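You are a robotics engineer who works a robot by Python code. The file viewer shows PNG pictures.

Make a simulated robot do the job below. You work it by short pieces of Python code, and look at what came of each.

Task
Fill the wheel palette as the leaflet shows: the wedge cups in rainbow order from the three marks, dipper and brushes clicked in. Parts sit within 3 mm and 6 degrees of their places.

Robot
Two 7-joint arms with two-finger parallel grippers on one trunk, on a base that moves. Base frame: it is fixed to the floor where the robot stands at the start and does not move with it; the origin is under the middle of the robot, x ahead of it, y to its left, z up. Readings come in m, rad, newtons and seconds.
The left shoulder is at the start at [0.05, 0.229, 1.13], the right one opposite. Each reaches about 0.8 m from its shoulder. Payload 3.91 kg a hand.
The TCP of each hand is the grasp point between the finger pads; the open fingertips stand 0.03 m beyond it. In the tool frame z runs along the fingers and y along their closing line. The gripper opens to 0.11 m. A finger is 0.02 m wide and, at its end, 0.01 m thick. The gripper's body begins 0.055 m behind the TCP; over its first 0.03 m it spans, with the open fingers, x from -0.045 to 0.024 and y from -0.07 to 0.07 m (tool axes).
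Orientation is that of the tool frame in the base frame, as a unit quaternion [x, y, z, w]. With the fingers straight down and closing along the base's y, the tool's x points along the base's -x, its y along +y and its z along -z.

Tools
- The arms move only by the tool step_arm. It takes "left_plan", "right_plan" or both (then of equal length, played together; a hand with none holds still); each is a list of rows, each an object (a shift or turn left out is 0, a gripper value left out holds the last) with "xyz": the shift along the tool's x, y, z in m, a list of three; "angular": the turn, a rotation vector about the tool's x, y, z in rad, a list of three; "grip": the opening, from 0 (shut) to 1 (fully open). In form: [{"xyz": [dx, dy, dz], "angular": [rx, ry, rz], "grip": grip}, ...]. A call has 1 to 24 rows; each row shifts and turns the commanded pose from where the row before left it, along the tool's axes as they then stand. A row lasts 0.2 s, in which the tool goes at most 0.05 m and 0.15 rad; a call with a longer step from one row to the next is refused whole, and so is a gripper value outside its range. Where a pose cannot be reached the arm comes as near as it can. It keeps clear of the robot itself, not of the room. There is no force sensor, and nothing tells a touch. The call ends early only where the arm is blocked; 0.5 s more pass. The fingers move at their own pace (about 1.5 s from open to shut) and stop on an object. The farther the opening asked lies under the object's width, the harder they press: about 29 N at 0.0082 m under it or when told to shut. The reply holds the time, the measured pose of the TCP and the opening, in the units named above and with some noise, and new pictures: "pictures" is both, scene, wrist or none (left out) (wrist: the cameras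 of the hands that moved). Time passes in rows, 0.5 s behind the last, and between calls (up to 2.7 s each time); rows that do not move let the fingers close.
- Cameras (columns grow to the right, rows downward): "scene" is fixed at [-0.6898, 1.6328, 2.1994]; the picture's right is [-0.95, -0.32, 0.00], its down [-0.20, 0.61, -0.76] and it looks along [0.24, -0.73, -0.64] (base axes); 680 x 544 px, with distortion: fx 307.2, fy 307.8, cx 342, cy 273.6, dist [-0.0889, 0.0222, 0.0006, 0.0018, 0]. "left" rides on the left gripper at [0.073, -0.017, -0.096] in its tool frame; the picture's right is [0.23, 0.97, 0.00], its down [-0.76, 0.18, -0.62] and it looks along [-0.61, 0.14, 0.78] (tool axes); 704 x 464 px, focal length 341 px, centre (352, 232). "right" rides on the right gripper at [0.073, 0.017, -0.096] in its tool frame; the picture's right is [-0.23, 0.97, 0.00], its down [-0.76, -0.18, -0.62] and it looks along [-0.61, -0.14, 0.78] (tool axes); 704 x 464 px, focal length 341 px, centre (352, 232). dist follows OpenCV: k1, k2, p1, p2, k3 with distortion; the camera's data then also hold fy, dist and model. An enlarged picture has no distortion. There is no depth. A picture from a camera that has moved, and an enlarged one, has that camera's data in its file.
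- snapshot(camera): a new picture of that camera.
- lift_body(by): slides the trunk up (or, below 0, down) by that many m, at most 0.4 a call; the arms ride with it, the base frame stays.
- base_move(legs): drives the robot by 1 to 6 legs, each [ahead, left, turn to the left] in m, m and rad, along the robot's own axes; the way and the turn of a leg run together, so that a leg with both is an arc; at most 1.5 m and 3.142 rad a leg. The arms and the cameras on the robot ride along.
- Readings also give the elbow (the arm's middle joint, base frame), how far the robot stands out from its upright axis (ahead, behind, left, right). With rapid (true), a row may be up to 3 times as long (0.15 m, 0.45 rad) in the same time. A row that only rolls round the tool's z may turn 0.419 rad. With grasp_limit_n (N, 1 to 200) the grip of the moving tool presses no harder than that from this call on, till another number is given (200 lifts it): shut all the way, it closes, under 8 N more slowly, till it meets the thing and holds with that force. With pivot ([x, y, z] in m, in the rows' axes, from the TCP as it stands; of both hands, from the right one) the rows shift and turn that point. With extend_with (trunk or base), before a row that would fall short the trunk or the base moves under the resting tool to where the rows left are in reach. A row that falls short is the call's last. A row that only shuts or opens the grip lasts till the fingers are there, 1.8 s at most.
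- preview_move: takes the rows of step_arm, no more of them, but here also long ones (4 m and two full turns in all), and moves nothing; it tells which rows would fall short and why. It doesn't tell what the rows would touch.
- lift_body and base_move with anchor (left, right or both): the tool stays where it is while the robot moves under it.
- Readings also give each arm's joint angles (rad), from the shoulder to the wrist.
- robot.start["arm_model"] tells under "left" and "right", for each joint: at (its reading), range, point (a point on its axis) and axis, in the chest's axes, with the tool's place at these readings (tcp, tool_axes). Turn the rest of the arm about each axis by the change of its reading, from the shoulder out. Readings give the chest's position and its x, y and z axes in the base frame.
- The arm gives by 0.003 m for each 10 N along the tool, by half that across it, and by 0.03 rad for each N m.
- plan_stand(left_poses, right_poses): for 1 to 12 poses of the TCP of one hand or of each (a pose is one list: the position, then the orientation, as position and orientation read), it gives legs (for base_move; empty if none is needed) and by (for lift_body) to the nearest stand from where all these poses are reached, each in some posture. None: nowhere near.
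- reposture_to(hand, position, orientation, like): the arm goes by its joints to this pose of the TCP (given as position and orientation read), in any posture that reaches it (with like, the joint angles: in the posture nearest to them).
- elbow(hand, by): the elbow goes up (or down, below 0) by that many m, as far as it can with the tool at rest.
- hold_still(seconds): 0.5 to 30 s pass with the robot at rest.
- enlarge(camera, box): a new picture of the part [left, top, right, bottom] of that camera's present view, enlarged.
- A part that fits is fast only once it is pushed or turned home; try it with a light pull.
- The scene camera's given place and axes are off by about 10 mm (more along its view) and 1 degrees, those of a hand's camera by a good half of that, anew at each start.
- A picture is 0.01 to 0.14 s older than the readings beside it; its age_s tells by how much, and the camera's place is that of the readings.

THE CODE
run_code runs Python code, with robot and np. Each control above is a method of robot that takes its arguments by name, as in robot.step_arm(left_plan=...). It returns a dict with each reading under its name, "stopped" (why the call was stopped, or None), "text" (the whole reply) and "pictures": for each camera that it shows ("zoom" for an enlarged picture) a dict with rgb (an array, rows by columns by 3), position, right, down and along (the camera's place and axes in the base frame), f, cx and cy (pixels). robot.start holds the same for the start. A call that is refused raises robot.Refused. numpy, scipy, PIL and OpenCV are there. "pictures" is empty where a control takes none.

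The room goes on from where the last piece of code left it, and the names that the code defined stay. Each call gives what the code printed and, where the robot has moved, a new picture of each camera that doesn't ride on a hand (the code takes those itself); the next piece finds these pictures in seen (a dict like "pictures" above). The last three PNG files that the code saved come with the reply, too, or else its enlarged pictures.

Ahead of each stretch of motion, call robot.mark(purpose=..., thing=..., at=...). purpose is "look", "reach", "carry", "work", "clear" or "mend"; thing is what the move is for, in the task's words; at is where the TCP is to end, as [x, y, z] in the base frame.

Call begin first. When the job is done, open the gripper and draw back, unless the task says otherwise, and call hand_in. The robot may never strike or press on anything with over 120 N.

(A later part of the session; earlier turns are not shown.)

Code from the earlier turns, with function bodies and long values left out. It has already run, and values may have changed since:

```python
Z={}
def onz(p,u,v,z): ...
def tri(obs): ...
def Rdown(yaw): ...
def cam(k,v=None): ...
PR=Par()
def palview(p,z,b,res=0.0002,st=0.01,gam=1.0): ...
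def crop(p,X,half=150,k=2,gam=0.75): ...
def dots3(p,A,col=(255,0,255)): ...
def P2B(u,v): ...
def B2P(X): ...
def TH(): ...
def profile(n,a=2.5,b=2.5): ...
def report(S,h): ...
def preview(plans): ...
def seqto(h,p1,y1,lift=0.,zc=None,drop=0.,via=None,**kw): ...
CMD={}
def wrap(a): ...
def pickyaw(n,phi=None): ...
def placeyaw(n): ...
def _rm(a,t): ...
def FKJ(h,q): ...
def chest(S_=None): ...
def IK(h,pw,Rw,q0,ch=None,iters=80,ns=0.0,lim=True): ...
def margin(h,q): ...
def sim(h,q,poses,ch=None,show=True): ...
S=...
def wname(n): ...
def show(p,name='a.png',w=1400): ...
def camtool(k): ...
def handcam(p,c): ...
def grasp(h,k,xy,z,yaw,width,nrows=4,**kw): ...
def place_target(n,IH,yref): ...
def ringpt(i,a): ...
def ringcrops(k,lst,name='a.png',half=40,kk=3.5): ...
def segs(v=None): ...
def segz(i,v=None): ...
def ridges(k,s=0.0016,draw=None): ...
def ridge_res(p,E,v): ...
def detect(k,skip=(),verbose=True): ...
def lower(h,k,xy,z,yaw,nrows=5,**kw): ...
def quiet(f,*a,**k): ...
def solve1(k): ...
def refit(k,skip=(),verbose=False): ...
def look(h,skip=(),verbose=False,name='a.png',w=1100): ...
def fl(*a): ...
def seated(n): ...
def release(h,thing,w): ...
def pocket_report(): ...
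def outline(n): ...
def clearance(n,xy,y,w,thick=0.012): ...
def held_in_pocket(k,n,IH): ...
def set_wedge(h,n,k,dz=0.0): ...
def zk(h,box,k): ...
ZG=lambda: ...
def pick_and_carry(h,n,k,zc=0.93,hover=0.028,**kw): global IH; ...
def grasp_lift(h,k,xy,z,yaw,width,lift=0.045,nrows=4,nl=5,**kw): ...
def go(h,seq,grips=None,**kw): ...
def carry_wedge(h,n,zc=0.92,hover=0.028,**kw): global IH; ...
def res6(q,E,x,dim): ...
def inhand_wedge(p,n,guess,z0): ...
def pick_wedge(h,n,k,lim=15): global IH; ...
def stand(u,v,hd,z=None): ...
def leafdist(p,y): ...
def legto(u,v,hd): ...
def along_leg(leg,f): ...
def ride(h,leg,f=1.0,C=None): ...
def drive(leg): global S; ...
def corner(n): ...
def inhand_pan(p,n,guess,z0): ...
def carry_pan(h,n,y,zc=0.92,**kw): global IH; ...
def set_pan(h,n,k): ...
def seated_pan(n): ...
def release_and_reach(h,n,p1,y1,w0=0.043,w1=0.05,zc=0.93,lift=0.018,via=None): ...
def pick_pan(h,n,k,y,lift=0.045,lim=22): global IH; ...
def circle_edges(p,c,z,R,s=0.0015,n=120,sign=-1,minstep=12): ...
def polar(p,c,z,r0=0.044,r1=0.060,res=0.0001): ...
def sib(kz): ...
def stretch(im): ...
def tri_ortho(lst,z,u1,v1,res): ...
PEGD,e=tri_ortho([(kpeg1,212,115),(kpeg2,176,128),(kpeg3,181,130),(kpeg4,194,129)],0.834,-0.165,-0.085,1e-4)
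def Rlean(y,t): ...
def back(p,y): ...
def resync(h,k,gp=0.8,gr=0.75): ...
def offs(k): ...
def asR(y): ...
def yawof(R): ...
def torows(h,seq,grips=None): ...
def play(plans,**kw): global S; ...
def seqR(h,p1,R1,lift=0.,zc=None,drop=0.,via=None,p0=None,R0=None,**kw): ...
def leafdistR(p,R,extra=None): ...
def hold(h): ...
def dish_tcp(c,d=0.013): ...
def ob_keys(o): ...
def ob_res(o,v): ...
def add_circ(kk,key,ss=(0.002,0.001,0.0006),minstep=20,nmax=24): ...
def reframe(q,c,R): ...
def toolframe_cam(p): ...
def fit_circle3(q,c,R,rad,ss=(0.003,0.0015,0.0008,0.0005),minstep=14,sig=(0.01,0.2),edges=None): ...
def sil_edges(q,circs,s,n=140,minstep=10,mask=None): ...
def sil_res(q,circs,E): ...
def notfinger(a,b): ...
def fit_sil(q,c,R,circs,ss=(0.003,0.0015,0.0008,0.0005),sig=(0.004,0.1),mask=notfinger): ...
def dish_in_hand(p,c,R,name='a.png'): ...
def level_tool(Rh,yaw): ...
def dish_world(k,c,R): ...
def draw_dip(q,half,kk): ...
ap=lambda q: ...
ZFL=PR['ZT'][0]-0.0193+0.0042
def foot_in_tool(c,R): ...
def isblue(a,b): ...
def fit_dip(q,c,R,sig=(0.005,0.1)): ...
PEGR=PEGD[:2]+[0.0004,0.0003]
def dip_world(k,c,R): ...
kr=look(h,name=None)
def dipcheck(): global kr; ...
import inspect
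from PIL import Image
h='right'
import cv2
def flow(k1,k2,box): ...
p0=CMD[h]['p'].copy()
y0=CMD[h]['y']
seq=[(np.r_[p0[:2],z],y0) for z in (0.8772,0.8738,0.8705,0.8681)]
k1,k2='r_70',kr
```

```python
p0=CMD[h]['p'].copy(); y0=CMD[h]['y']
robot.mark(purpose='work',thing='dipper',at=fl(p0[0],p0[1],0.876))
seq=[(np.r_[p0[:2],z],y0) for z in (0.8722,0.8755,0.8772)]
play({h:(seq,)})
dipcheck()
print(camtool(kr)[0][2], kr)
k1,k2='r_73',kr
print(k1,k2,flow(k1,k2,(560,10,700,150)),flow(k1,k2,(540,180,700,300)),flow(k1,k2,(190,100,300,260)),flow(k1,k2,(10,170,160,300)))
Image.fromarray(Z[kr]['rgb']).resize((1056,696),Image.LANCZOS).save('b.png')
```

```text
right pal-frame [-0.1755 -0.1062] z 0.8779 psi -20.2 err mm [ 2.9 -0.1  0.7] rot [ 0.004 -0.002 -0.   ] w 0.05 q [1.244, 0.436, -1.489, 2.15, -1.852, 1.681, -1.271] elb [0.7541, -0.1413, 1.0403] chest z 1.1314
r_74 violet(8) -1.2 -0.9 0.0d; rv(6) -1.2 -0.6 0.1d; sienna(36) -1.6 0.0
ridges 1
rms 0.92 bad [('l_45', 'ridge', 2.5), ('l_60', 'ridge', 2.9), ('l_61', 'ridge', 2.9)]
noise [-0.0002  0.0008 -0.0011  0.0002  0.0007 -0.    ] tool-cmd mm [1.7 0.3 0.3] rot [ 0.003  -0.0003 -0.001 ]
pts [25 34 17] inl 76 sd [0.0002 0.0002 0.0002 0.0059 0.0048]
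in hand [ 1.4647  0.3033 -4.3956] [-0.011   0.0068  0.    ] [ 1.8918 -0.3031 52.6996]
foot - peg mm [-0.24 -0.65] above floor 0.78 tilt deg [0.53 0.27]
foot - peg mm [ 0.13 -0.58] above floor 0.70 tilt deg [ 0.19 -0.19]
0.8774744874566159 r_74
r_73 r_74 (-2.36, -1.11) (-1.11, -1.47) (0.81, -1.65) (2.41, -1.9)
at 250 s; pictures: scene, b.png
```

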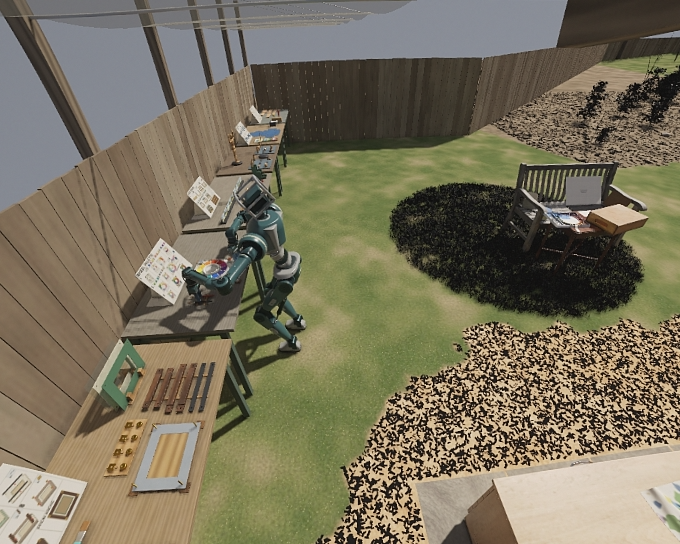

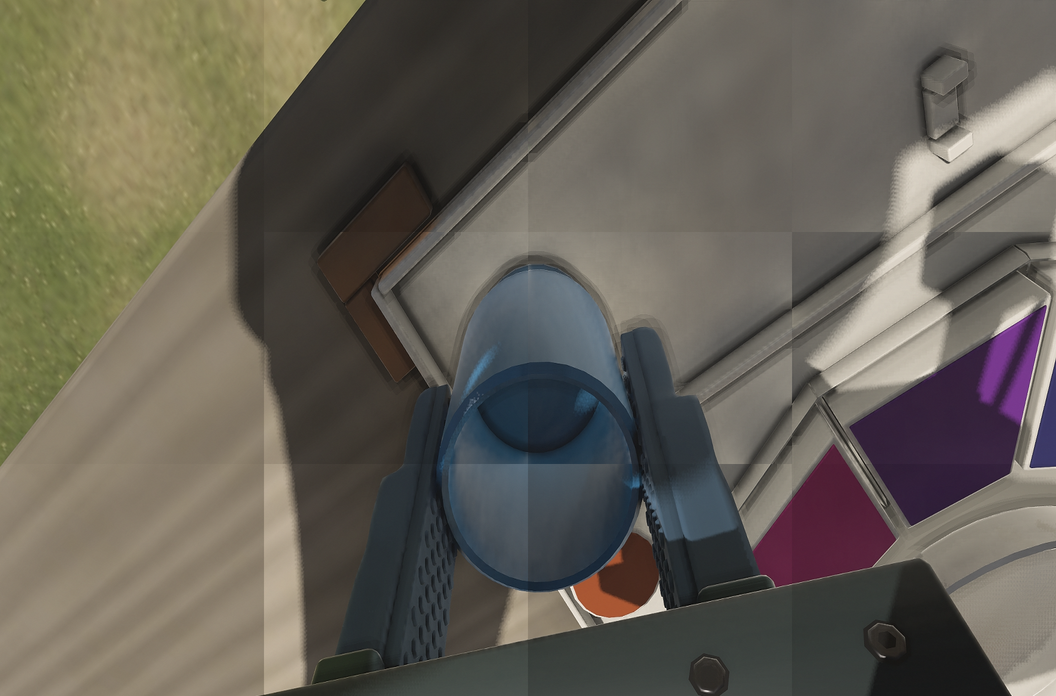

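```python
print(PEGD,PEGR,ZFL)
print([k for k in Z if isinstance(k,str)][-60:])
for k in ['r_62','r_63','r_65','r_66','r_67','r_68','r_70','r_71','r_72','r_73','r_74']:
    t,R=camtool(k); C=Z[k]['CMD']; C=C if 'p' in C else C['right']
    print(k,B2P(t).round(4),t[2].round(4),'tool-cmd',((t-C['p'])*1e3).round(1),'cmd',C['p'].round(4), (R*Rdown(TH()-np.radians(20)).inv()).as_rotvec().round(4))
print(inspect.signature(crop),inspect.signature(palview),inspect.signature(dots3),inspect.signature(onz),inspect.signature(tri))
print(Z['r_74']['rgb'].shape)
ims=[]
for k in ['r_66','r_67','r_68','r_71','r_72','r_74']:
    a=Z[k]['rgb']; s=a.shape[1]/704
    ims.append(np.array(Image.fromarray(a[int(150*s):int(410*s),int(260*s):int(460*s)]).resize((560,728),Image.LANCZOS)))
im=np.vstack([np.hstack(ims[:3]),np.hstack(ims[3:])])
Image.fromarray((255*(im/255.)**0.7).astype(np.uint8)).save('a.png')
```

```text
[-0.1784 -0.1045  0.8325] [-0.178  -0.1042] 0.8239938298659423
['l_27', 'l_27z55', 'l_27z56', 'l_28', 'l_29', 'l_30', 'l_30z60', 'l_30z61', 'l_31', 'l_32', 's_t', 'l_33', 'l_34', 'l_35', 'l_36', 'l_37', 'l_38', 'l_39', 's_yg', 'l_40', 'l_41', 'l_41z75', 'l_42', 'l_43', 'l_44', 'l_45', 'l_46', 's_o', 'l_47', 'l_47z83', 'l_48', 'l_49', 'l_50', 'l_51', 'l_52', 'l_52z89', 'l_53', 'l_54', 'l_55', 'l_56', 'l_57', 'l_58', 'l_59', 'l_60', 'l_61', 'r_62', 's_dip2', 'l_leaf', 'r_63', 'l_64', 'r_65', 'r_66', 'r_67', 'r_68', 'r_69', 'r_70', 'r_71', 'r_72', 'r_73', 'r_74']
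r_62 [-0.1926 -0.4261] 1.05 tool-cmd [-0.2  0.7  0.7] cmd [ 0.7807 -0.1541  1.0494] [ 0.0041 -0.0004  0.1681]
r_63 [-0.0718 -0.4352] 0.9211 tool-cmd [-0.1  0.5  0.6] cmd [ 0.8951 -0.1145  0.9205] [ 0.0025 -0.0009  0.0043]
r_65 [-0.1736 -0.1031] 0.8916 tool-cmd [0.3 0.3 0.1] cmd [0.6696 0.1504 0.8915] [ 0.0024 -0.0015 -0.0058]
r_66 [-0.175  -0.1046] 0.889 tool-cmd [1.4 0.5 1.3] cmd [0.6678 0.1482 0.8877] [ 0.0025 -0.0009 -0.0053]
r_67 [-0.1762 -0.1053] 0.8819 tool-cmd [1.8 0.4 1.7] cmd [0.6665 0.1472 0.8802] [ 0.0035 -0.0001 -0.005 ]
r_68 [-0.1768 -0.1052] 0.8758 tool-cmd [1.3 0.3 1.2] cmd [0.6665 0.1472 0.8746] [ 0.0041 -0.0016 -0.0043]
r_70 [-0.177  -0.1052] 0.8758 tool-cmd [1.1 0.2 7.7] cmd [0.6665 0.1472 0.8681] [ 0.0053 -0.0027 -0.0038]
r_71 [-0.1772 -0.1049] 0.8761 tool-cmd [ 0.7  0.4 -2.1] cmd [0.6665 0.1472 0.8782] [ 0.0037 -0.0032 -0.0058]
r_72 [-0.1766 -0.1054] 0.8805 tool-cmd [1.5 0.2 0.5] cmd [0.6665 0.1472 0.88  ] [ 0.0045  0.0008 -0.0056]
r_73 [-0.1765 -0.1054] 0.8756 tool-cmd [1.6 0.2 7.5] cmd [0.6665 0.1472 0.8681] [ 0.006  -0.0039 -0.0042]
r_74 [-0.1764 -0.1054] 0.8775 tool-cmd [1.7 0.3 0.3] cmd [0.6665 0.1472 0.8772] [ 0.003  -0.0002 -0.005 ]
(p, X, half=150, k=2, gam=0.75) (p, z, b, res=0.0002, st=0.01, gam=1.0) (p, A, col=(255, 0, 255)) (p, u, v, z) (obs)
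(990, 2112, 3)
at 250 s; pictures: a.png
```

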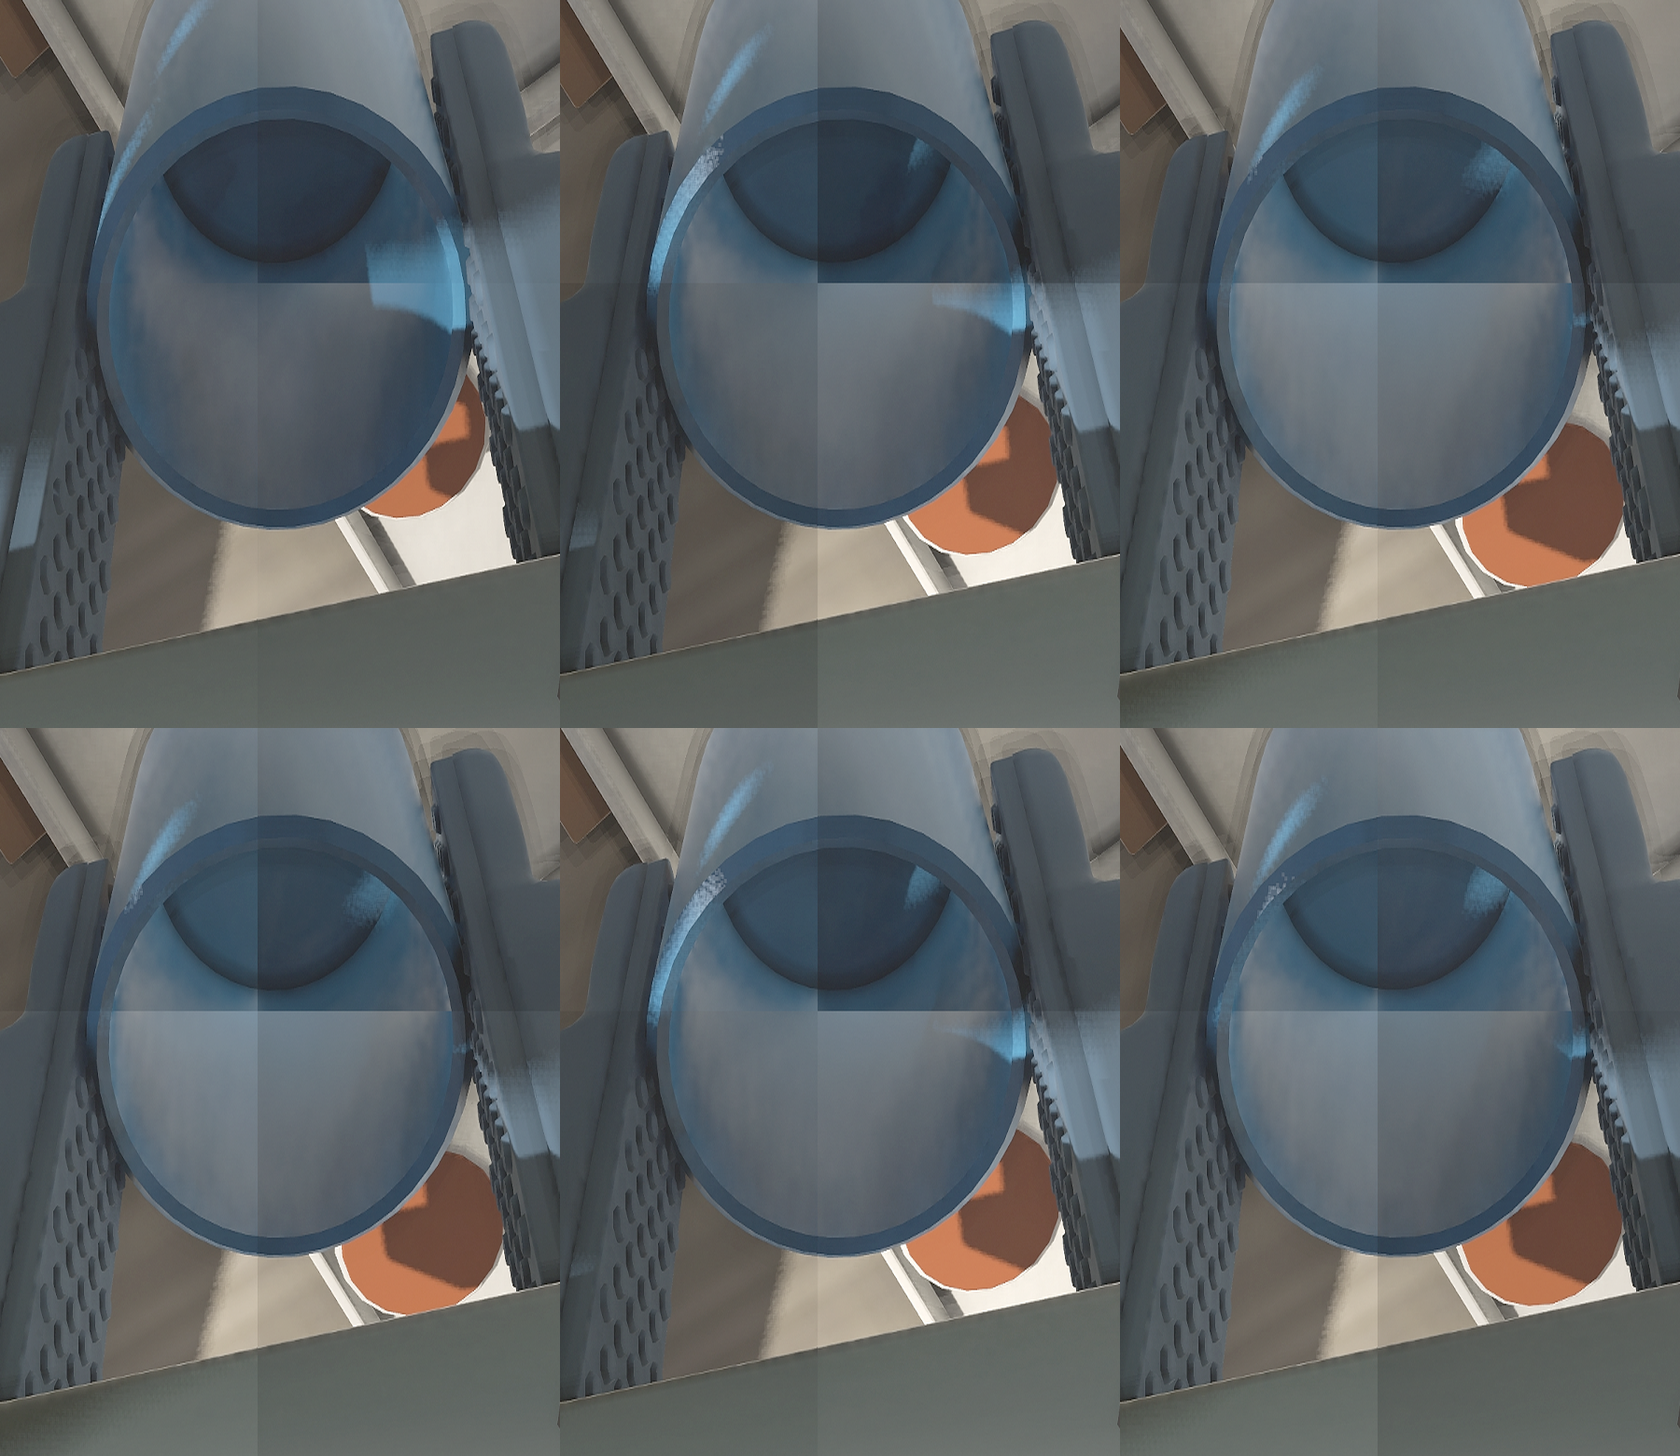

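```python
X=np.r_[P2B(PEGR[0],PEGR[1])[:2],0.829]
res=[]
for k in Z:
    if not isinstance(k,str): continue
    try:
        p=cam(k)
    except Exception as e:
        continue
    try:
        d=X-np.array(p['position']); zc=d@np.array(p['along']); 
        if zc<=0: continue
        u=p['cx']+p['f']*(d@np.array(p['right']))/zc; v=p['cy']+p['f']*(d@np.array(p['down']))/zc
        H,W=p['rgb'].shape[:2]
        if 30<u<W-30 and 30<v<H-30: res.append((p['f']/zc,k,u,v))
    except Exception as e: pass
res.sort(reverse=True); print([(round(a),k) for a,k,_,_ in res[:30]])
ims=[]
for a,k,u,v in [r for r in res if not (r[1].startswith('r_') and int(r[1][2:4])>65)][:6]:
    p=cam(k); hh=int(a*0.025)
    im=Image.fromarray(p['rgb']).crop((int(u-hh),int(v-hh),int(u+hh),int(v+hh))).resize((500,500),Image.LANCZOS); ims.append(np.array(im)); print(k)
while len(ims)<6: ims.append(np.zeros_like(ims[0]))
Image.fromarray(np.vstack([np.hstack(ims[:3]),np.hstack(ims[3:])])).save('a.png')
p=Z['l_leaf']; print(p['rgb'].shape); im=Image.fromarray(p['rgb']); im.thumbnail((1700,1700)); im.save('b.png')
```

```text
[(16405, 'l_52z89'), (15922, 'l_30z60'), (10981, 'l_27z55'), (8190, 'l_21z45'), (8070, 'l_53'), (7756, 'l_31'), (6894, 'l_52'), (6691, 'l_30'), (6127, 'r_73'), (6112, 'r_69'), (6112, 'r_68'), (6110, 'r_70'), (6093, 'r_71'), (6072, 'r_74'), (5981, 'r_72'), (5951, 'r_67'), (5779, 'r_66'), (5719, 'r_65'), (5536, 'l_59'), (5400, 'l_58'), (5151, 'l_28'), (4944, 'l_61'), (4627, 'l_25'), (4615, 'l_27'), (4236, 'l_21'), (2836, 'l_c'), (1473, 'r_a'), (1288, 's_t'), (1183, 's_d'), (1076, 's_p')]
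Traceback (most recent call last):
  File "code123", line 18, in <module>
    for a,k,u,v in [r for r in res if not (r[1].startswith('r_') and int(r[1][2:4])>65)][:6]:
                                                                     ~~~^^^^^^^^^^^
ValueError: invalid literal for int() with base 10: 'a'
at 250 s; pictures: none, as the robot has not moved
```

```python
ims=[]
for a,k,u,v in [r for r in res if r[1] in ('l_52z89','l_30z60','l_27z55','l_21z45','l_53','l_31')]:
    p=cam(k); hh=int(a*0.02)
    im=Image.fromarray(p['rgb']).crop((int(u-hh),int(v-hh),int(u+hh),int(v+hh))).resize((500,500),Image.LANCZOS); ims.append(np.array(im)); print(k)
while len(ims)<6: ims.append(np.zeros_like(ims[0]))
Image.fromarray(np.vstack([np.hstack(ims[:3]),np.hstack(ims[3:])])).save('a.png')
p=Z['l_leaf']; print(p['rgb'].shape); im=Image.fromarray(p['rgb']); im.thumbnail((1700,1700)); im.save('b.png')
```

```text
l_52z89
l_30z60
l_27z55
l_21z45
l_53
l_31
(464, 704, 3)
at 250 s; pictures: a.png, b.png
```

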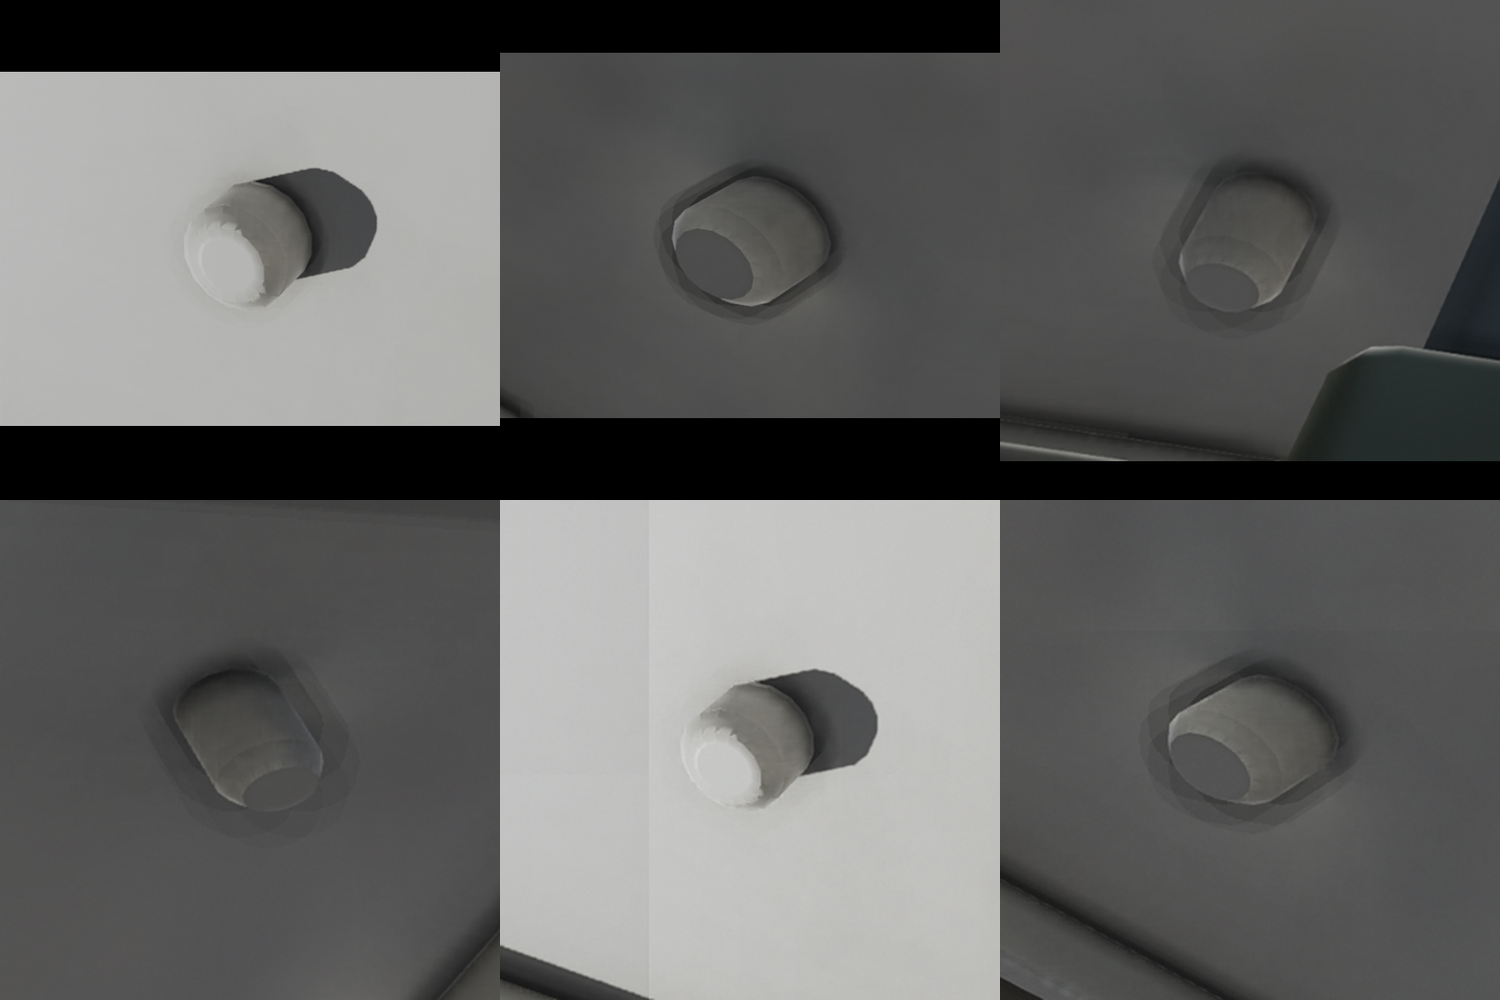

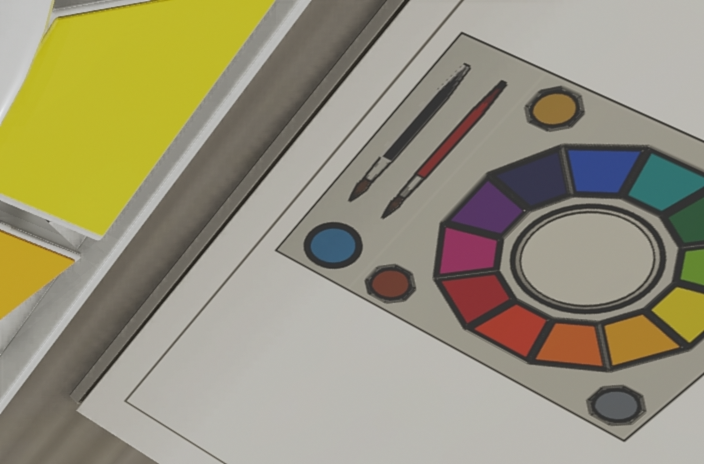

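```python
p0=CMD[h]['p'].copy(); y0=CMD[h]['y']
d=P2B(-0.0003,0.0003)[:2]-P2B(0,0)[:2]
xy=p0[:2]+d
robot.mark(purpose='mend',thing='dipper',at=fl(xy[0],xy[1],0.876))
seq=[(np.r_[xy,z],y0) for z in (0.8815,0.8875,0.8905,0.8895,0.8855,0.8805,0.8765,0.8746)]
play({h:(seq,)})
dipcheck(); ka=kr
print(camtool(kr)[0][2], kr)
k1,k2='r_68',kr
print(k1,k2,flow(k1,k2,(560,10,700,150)),flow(k1,k2,(540,180,700,300)),flow(k1,k2,(190,100,300,260)),flow(k1,k2,(10,170,160,300)))
if S['right_position'][2]<0.8775:
    seq=[(np.r_[xy,z],y0) for z in (0.8715,0.8685,0.8662,0.8662)]
    play({h:(seq,)})
    dipcheck()
    print(camtool(kr)[0][2], kr)
    for k1 in ('r_70',ka):
        k2=kr
        print(k1,k2,flow(k1,k2,(560,10,700,150)),flow(k1,k2,(540,180,700,300)),flow(k1,k2,(190,100,300,260)),flow(k1,k2,(10,170,160,300)))
Image.fromarray(Z[kr]['rgb']).resize((1056,495),Image.LANCZOS).save('b.png')
```

```text
right pal-frame [-0.1767 -0.1078] z 0.8758 psi -20.2 err mm [ 2.8 -2.2  1.2] rot [ 0.004 -0.004 -0.   ] w 0.05 q [1.243, 0.435, -1.494, 2.15, -1.859, 1.676, -1.271] elb [0.7536, -0.1418, 1.0403] chest z 1.1316
r_75 violet(8) -1.3 -0.7 -0.1d; rv(6) -1.4 -0.7 -0.1d
ridges 2
rms 0.92 bad [('l_45', 'ridge', 2.5), ('l_60', 'ridge', 2.9), ('l_61', 'ridge', 2.9)]
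noise [0.0007 0.0009 0.0004 0.0007 0.0003 0.001 ] tool-cmd mm [1.8 0.3 0.7] rot [ 0.0053 -0.0013 -0.0005]
pts [22 34 11] inl 67 sd [0.0002 0.0002 0.0001 0.0064 0.0044]
in hand [ 1.4528  0.2854 -4.2733] [-0.0108  0.0041  0.    ] [ 1.7201 -0.3186 52.8229]
foot - peg mm [-0.2  -0.34] above floor -1.50 tilt deg [0.27 0.23]
foot - peg mm [ 0.02 -0.2 ] above floor -1.46 tilt deg [ 0.08 -0.29]
0.8753157684460954 r_75
r_68 r_75 (0.02, 0.14) (-0.0, 0.23) (-0.22, 0.04) (0.03, -0.03)
right pal-frame [-0.1766 -0.1078] z 0.8755 psi -20.2 err mm [ 2.9 -2.1  9.3] rot [ 0.004 -0.004  0.004] w 0.05 q [1.241, 0.436, -1.494, 2.149, -1.861, 1.676, -1.278] elb [0.7536, -0.1418, 1.0403] chest z 1.131
r_76 violet(8) 0.0 0.4 0.2d; rv(6) 0.3 0.4 0.1d
ridges 1
rms 0.92 bad [('l_45', 'ridge', 2.5), ('l_60', 'ridge', 2.9), ('l_61', 'ridge', 2.9)]
noise [-0.0001 -0.0001  0.0003 -0.0011  0.0003 -0.0019] tool-cmd mm [ 1.2 -0.  10.2] rot [ 0.0053 -0.0036  0.0024]
pts [21 34 13] inl 68 sd [0.0002 0.0002 0.0002 0.0063 0.0043]
in hand [ 1.6642 -0.0765 -4.7184] [-0.004   0.0039 -0.    ] [ 1.9001 -0.289  52.3807]
foot - peg mm [-0.91 -0.34] above floor 0.05 tilt deg [-0.01 -0.08]
foot - peg mm [-0.54 -0.29] above floor -0.34 tilt deg [-0.03 -0.24]
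0.8764315559631506 r_76
r_70 r_76 (-0.92, 0.32) (-1.44, -0.17) (-0.87, -0.06) (-2.43, 0.08)
r_75 r_76 (-1.06, 0.42) (-1.71, -0.4) (-0.49, 0.2) (-2.39, 0.42)
at 253 s; pictures: scene, b.png
```

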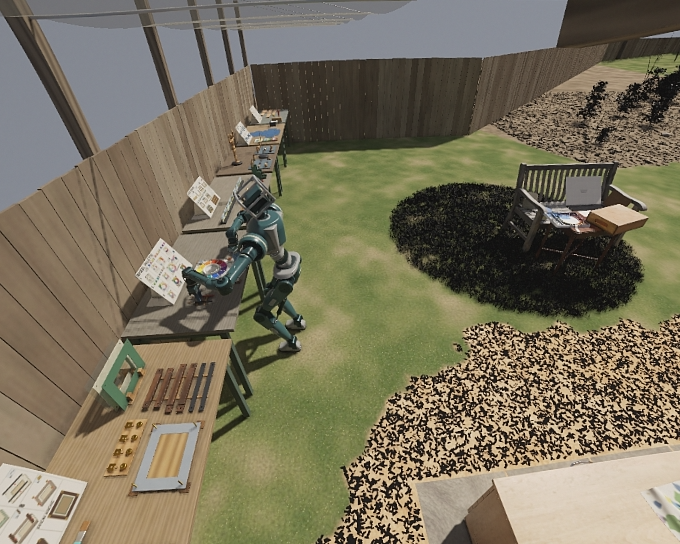

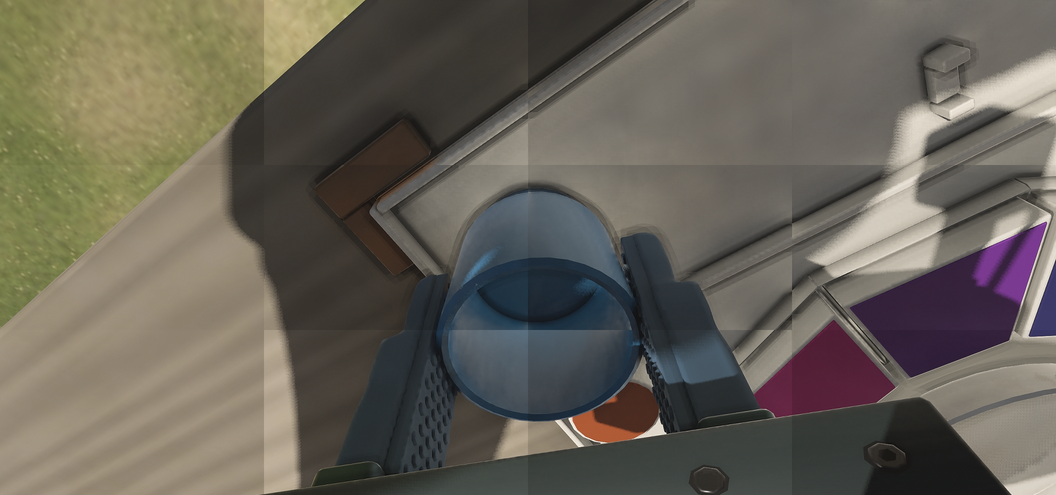

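```python
robot.mark(purpose='work',thing='dipper',at=fl(xy[0],xy[1],0.876))
seq=[(np.r_[xy,z],y0) for z in (0.8708,0.8748,0.8770)]
play({h:(seq,)})
dipcheck()
print(camtool(kr)[0][2], kr)
for k1 in ('r_75','r_76','r_71','r_74'):
    k2=kr
    print(k1,k2,flow(k1,k2,(560,10,700,150)),flow(k1,k2,(540,180,700,300)),flow(k1,k2,(190,100,300,260)),flow(k1,k2,(10,170,160,300)))
Image.fromarray(Z[kr]['rgb']).resize((1056,495),Image.LANCZOS).save('b.png')
```

```text
right pal-frame [-0.1766 -0.1078] z 0.8755 psi -20.2 err mm [ 2.9 -2.1 -1.5] rot [ 0.    -0.002  0.002] w 0.0496 q [1.244, 0.433, -1.494, 2.15, -1.857, 1.677, -1.274] elb [0.7536, -0.1418, 1.0403] chest z 1.1312
r_77 violet(8) 0.9 1.1 0.0d; rv(4) 0.9 0.7 0.0d
ridges 1
rms 0.92 bad [('l_45', 'ridge', 2.5), ('l_60', 'ridge', 2.9), ('l_61', 'ridge', 2.9)]
noise [ 0.     -0.0004  0.0007 -0.0008  0.0009  0.0004] tool-cmd mm [ 1.2  0.1 -1.1] rot [ 0.0007 -0.0018  0.0047]
pts [29 32 17] inl 77 sd [0.0003 0.0001 0.0002 0.0039 0.0053]
in hand [ 1.5406 -1.3125 -4.5328] [ 0.0327  0.0011 -0.0001] [ 1.4914  0.5526 52.5367]
foot - peg mm [-0.39  0.17] above floor -0.65 tilt deg [-0.8  -1.74]
foot - peg mm [-0.69 -0.42] above floor -0.89 tilt deg [ 0.16 -0.04]
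0.8758876213976521 r_77
r_75 r_77 (0.23, 2.08) (-0.37, 1.62) (0.21, 0.07) (-1.0, -1.01)
r_76 r_77 (2.03, 1.72) (1.43, 2.14) (0.75, -0.09) (1.93, -1.6)
r_71 r_77 (1.38, 1.8) (0.39, 1.96) (0.13, -0.1) (-0.55, -1.15)
r_74 r_77 (3.01, 4.52) (0.84, 4.35) (-0.37, 2.23) (-2.62, 0.74)
at 254 s; pictures: scene, b.png
```

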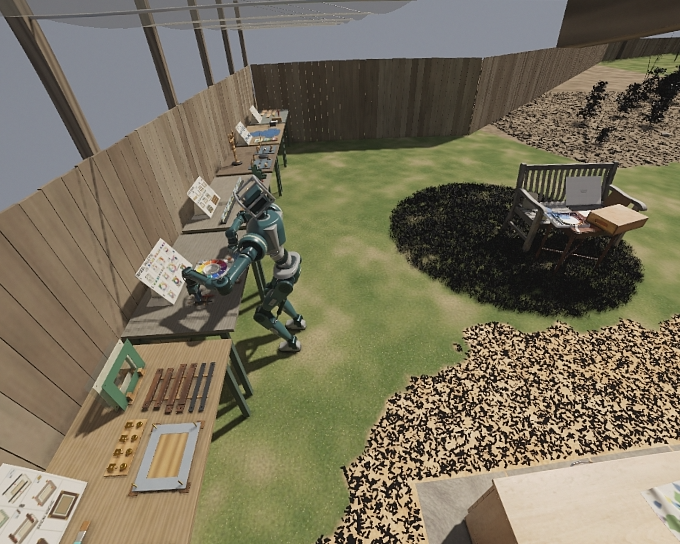

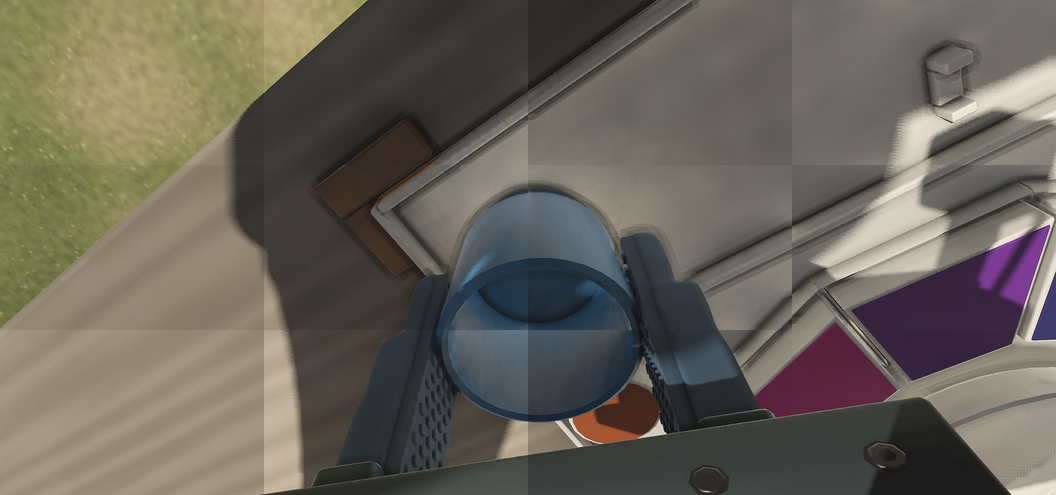

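```python
h='right'
p0=CMD[h]['p'].copy(); y0=CMD[h]['y']
end=np.r_[P2B(-0.20,-0.33)[:2],1.0]
robot.mark(purpose='clear',thing='dipper',at=fl(*end))
seq=[(np.r_[p0[:2],0.8742],y0),(np.r_[p0[:2],0.8742],y0)]
play({h:(seq,{1:0.072})})
print(S['right_grip_width'])
dipk=look(h,name=None)
Image.fromarray(Z[dipk]['rgb']).resize((1056,495),Image.LANCZOS).save('a.png')
sq=seqto(h,end,y0,lift=0.05)
for s in sq: print(B2P(s[0]).round(4),s[0][2].round(4))
```

```text
right pal-frame [-0.1768 -0.1063] z 0.8744 psi -20.2 err mm [ 2.1 -0.8  0.2] rot [ 0.    -0.002  0.002] w 0.0718 q [1.243, 0.435, -1.497, 2.149, -1.861, 1.676, -1.276] elb [0.7536, -0.1418, 1.0403] chest z 1.1316
0.0718
r_78 violet(8) -0.4 0.6 -0.0d; rv(4) -0.4 0.6 -0.0d
ridges 2
rms 0.92 bad [('l_45', 'ridge', 2.5), ('l_60', 'ridge', 2.9), ('l_61', 'ridge', 2.9)]
noise [-0.0005  0.0004  0.0001  0.      0.0005  0.    ] tool-cmd mm [1.3 0.2 0.5] rot [ 0.0021 -0.0027  0.0035]
[-0.1783 -0.1047] 0.8872
[-0.1783 -0.1047] 0.9166
[-0.1814 -0.136 ] 0.9347
[-0.1851 -0.1745] 0.9477
[-0.1888 -0.213 ] 0.9606
[-0.1925 -0.2515] 0.9736
[-0.1962 -0.29  ] 0.9865
[-0.1988 -0.3177] 0.9959
[-0.2  -0.33] 1.0
at 255 s; pictures: scene, a.png
```

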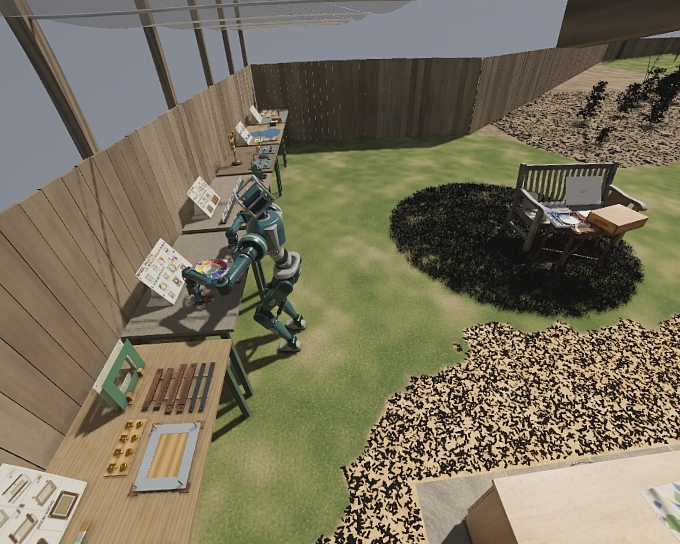

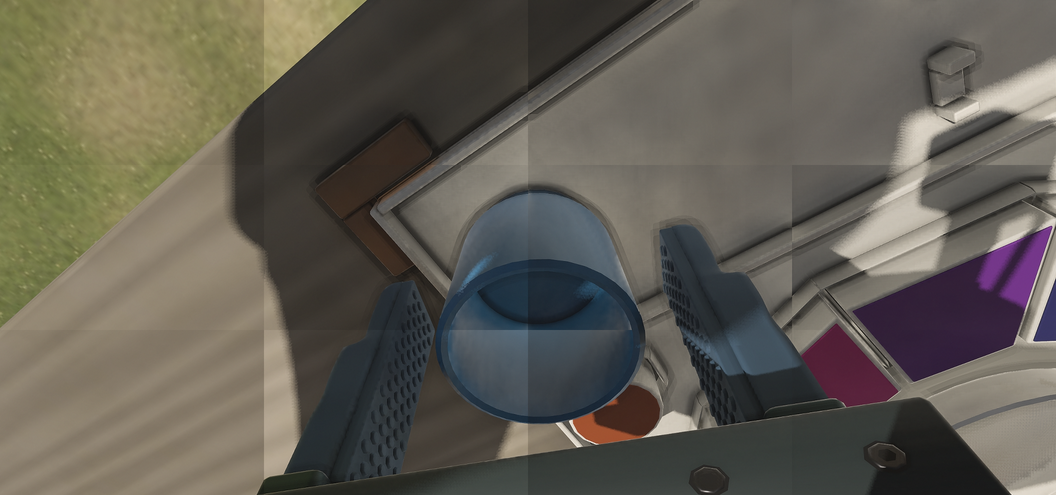

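```python
sq=seqto(h,end,y0,lift=0.065)
for s in sq: print(B2P(s[0]).round(4),s[0][2].round(4))
go(h,sq)
h='left'
print(S['left_position'],S['left_grip_width'])
kb2=look(h,name=None)
im=Image.fromarray(Z[kb2]['rgb']); print(im.size); im.thumbnail((1700,1700)); im.save('a.png')
```

```text
[-0.1783 -0.1047] 0.8877
[-0.1783 -0.1047] 0.9182
[-0.1803 -0.1251] 0.9447
[-0.1842 -0.1658] 0.9557
[-0.1881 -0.2064] 0.9667
[-0.192  -0.2471] 0.9776
[-0.1959 -0.2877] 0.9886
[-0.1987 -0.317 ] 0.9965
[-0.2  -0.33] 1.0
rows 9
every row is in reach
right pal-frame [-0.1974 -0.3311] z 1.0004 psi -20.2 err mm [2.8 0.  0.4] rot [ 0.002 -0.004  0.006] w 0.0718 q [1.497, 1.241, -1.255, 2.302, -1.424, 1.766, -1.892] elb [0.6455, -0.3466, 1.1272] chest z 1.1315
[0.6535, 0.6104, 0.8887] 0.0261
l_79 
ridges 0
rms 0.92 bad [('l_45', 'ridge', 2.5), ('l_60', 'ridge', 2.9), ('l_61', 'ridge', 2.9)]
noise [0. 0. 0. 0. 0. 0.] tool-cmd mm [ 0.4 -0.3  1.5] rot [-0.0017  0.0048 -0.0027]
(2112, 990)
at 257 s; pictures: scene, a.png
```

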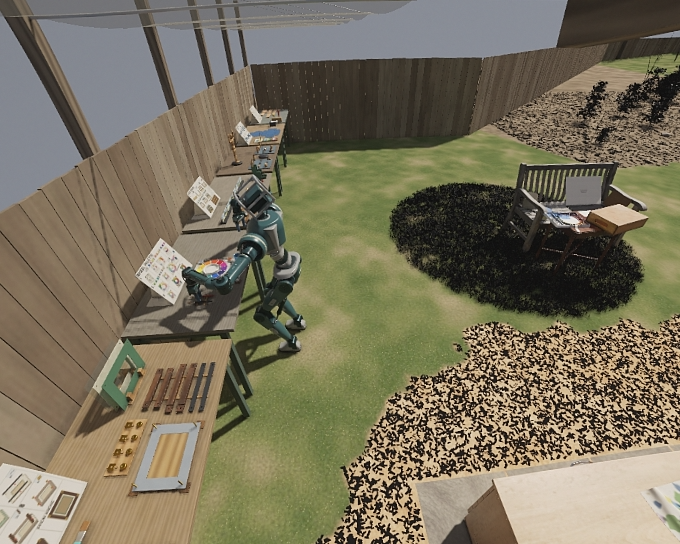

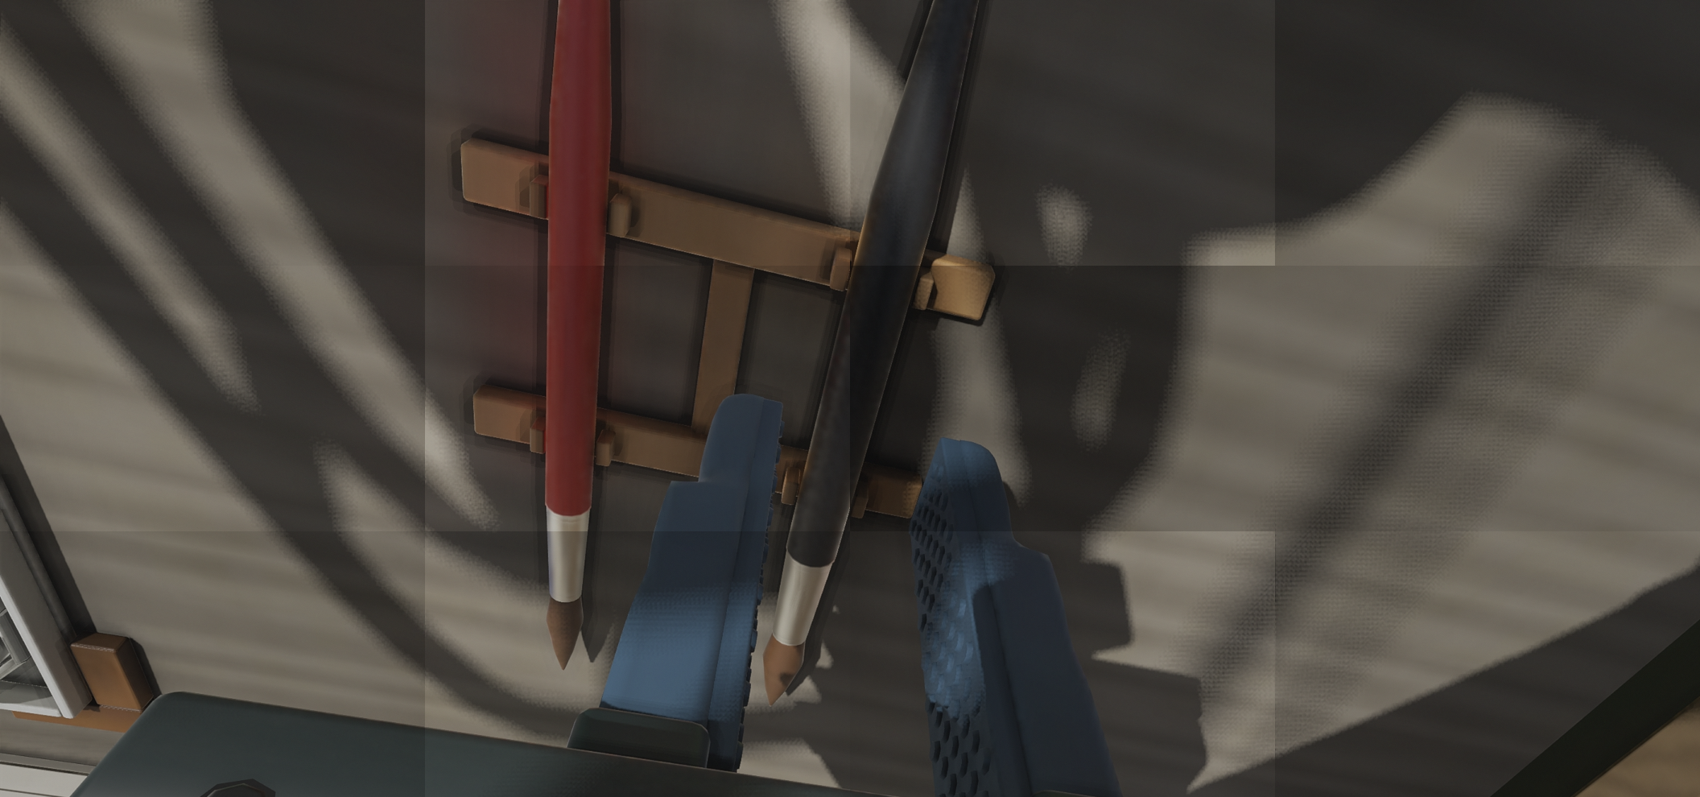

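```python
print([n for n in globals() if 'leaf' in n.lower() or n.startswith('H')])
print(PR)
im=Z['l_leaf']['rgb']
big=np.array(Image.fromarray(im).crop((260,20,620,330)).resize((1440,1240),Image.BICUBIC))
Image.fromarray((255*np.clip(big/170.,0,1)**0.8).astype(np.uint8)).save('a.png')
v=palview(cam(kb2),0.831,(-0.1,0.11,0.24,0.36),res=0.00015,st=0.01,gam=0.7)
print(type(v))
(v if hasattr(v,'save') else Image.fromarray(v)).save('b.png')
```

```text
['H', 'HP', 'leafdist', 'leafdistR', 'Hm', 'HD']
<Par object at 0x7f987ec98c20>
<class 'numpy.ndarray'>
at 257 s; pictures: a.png, b.png
```

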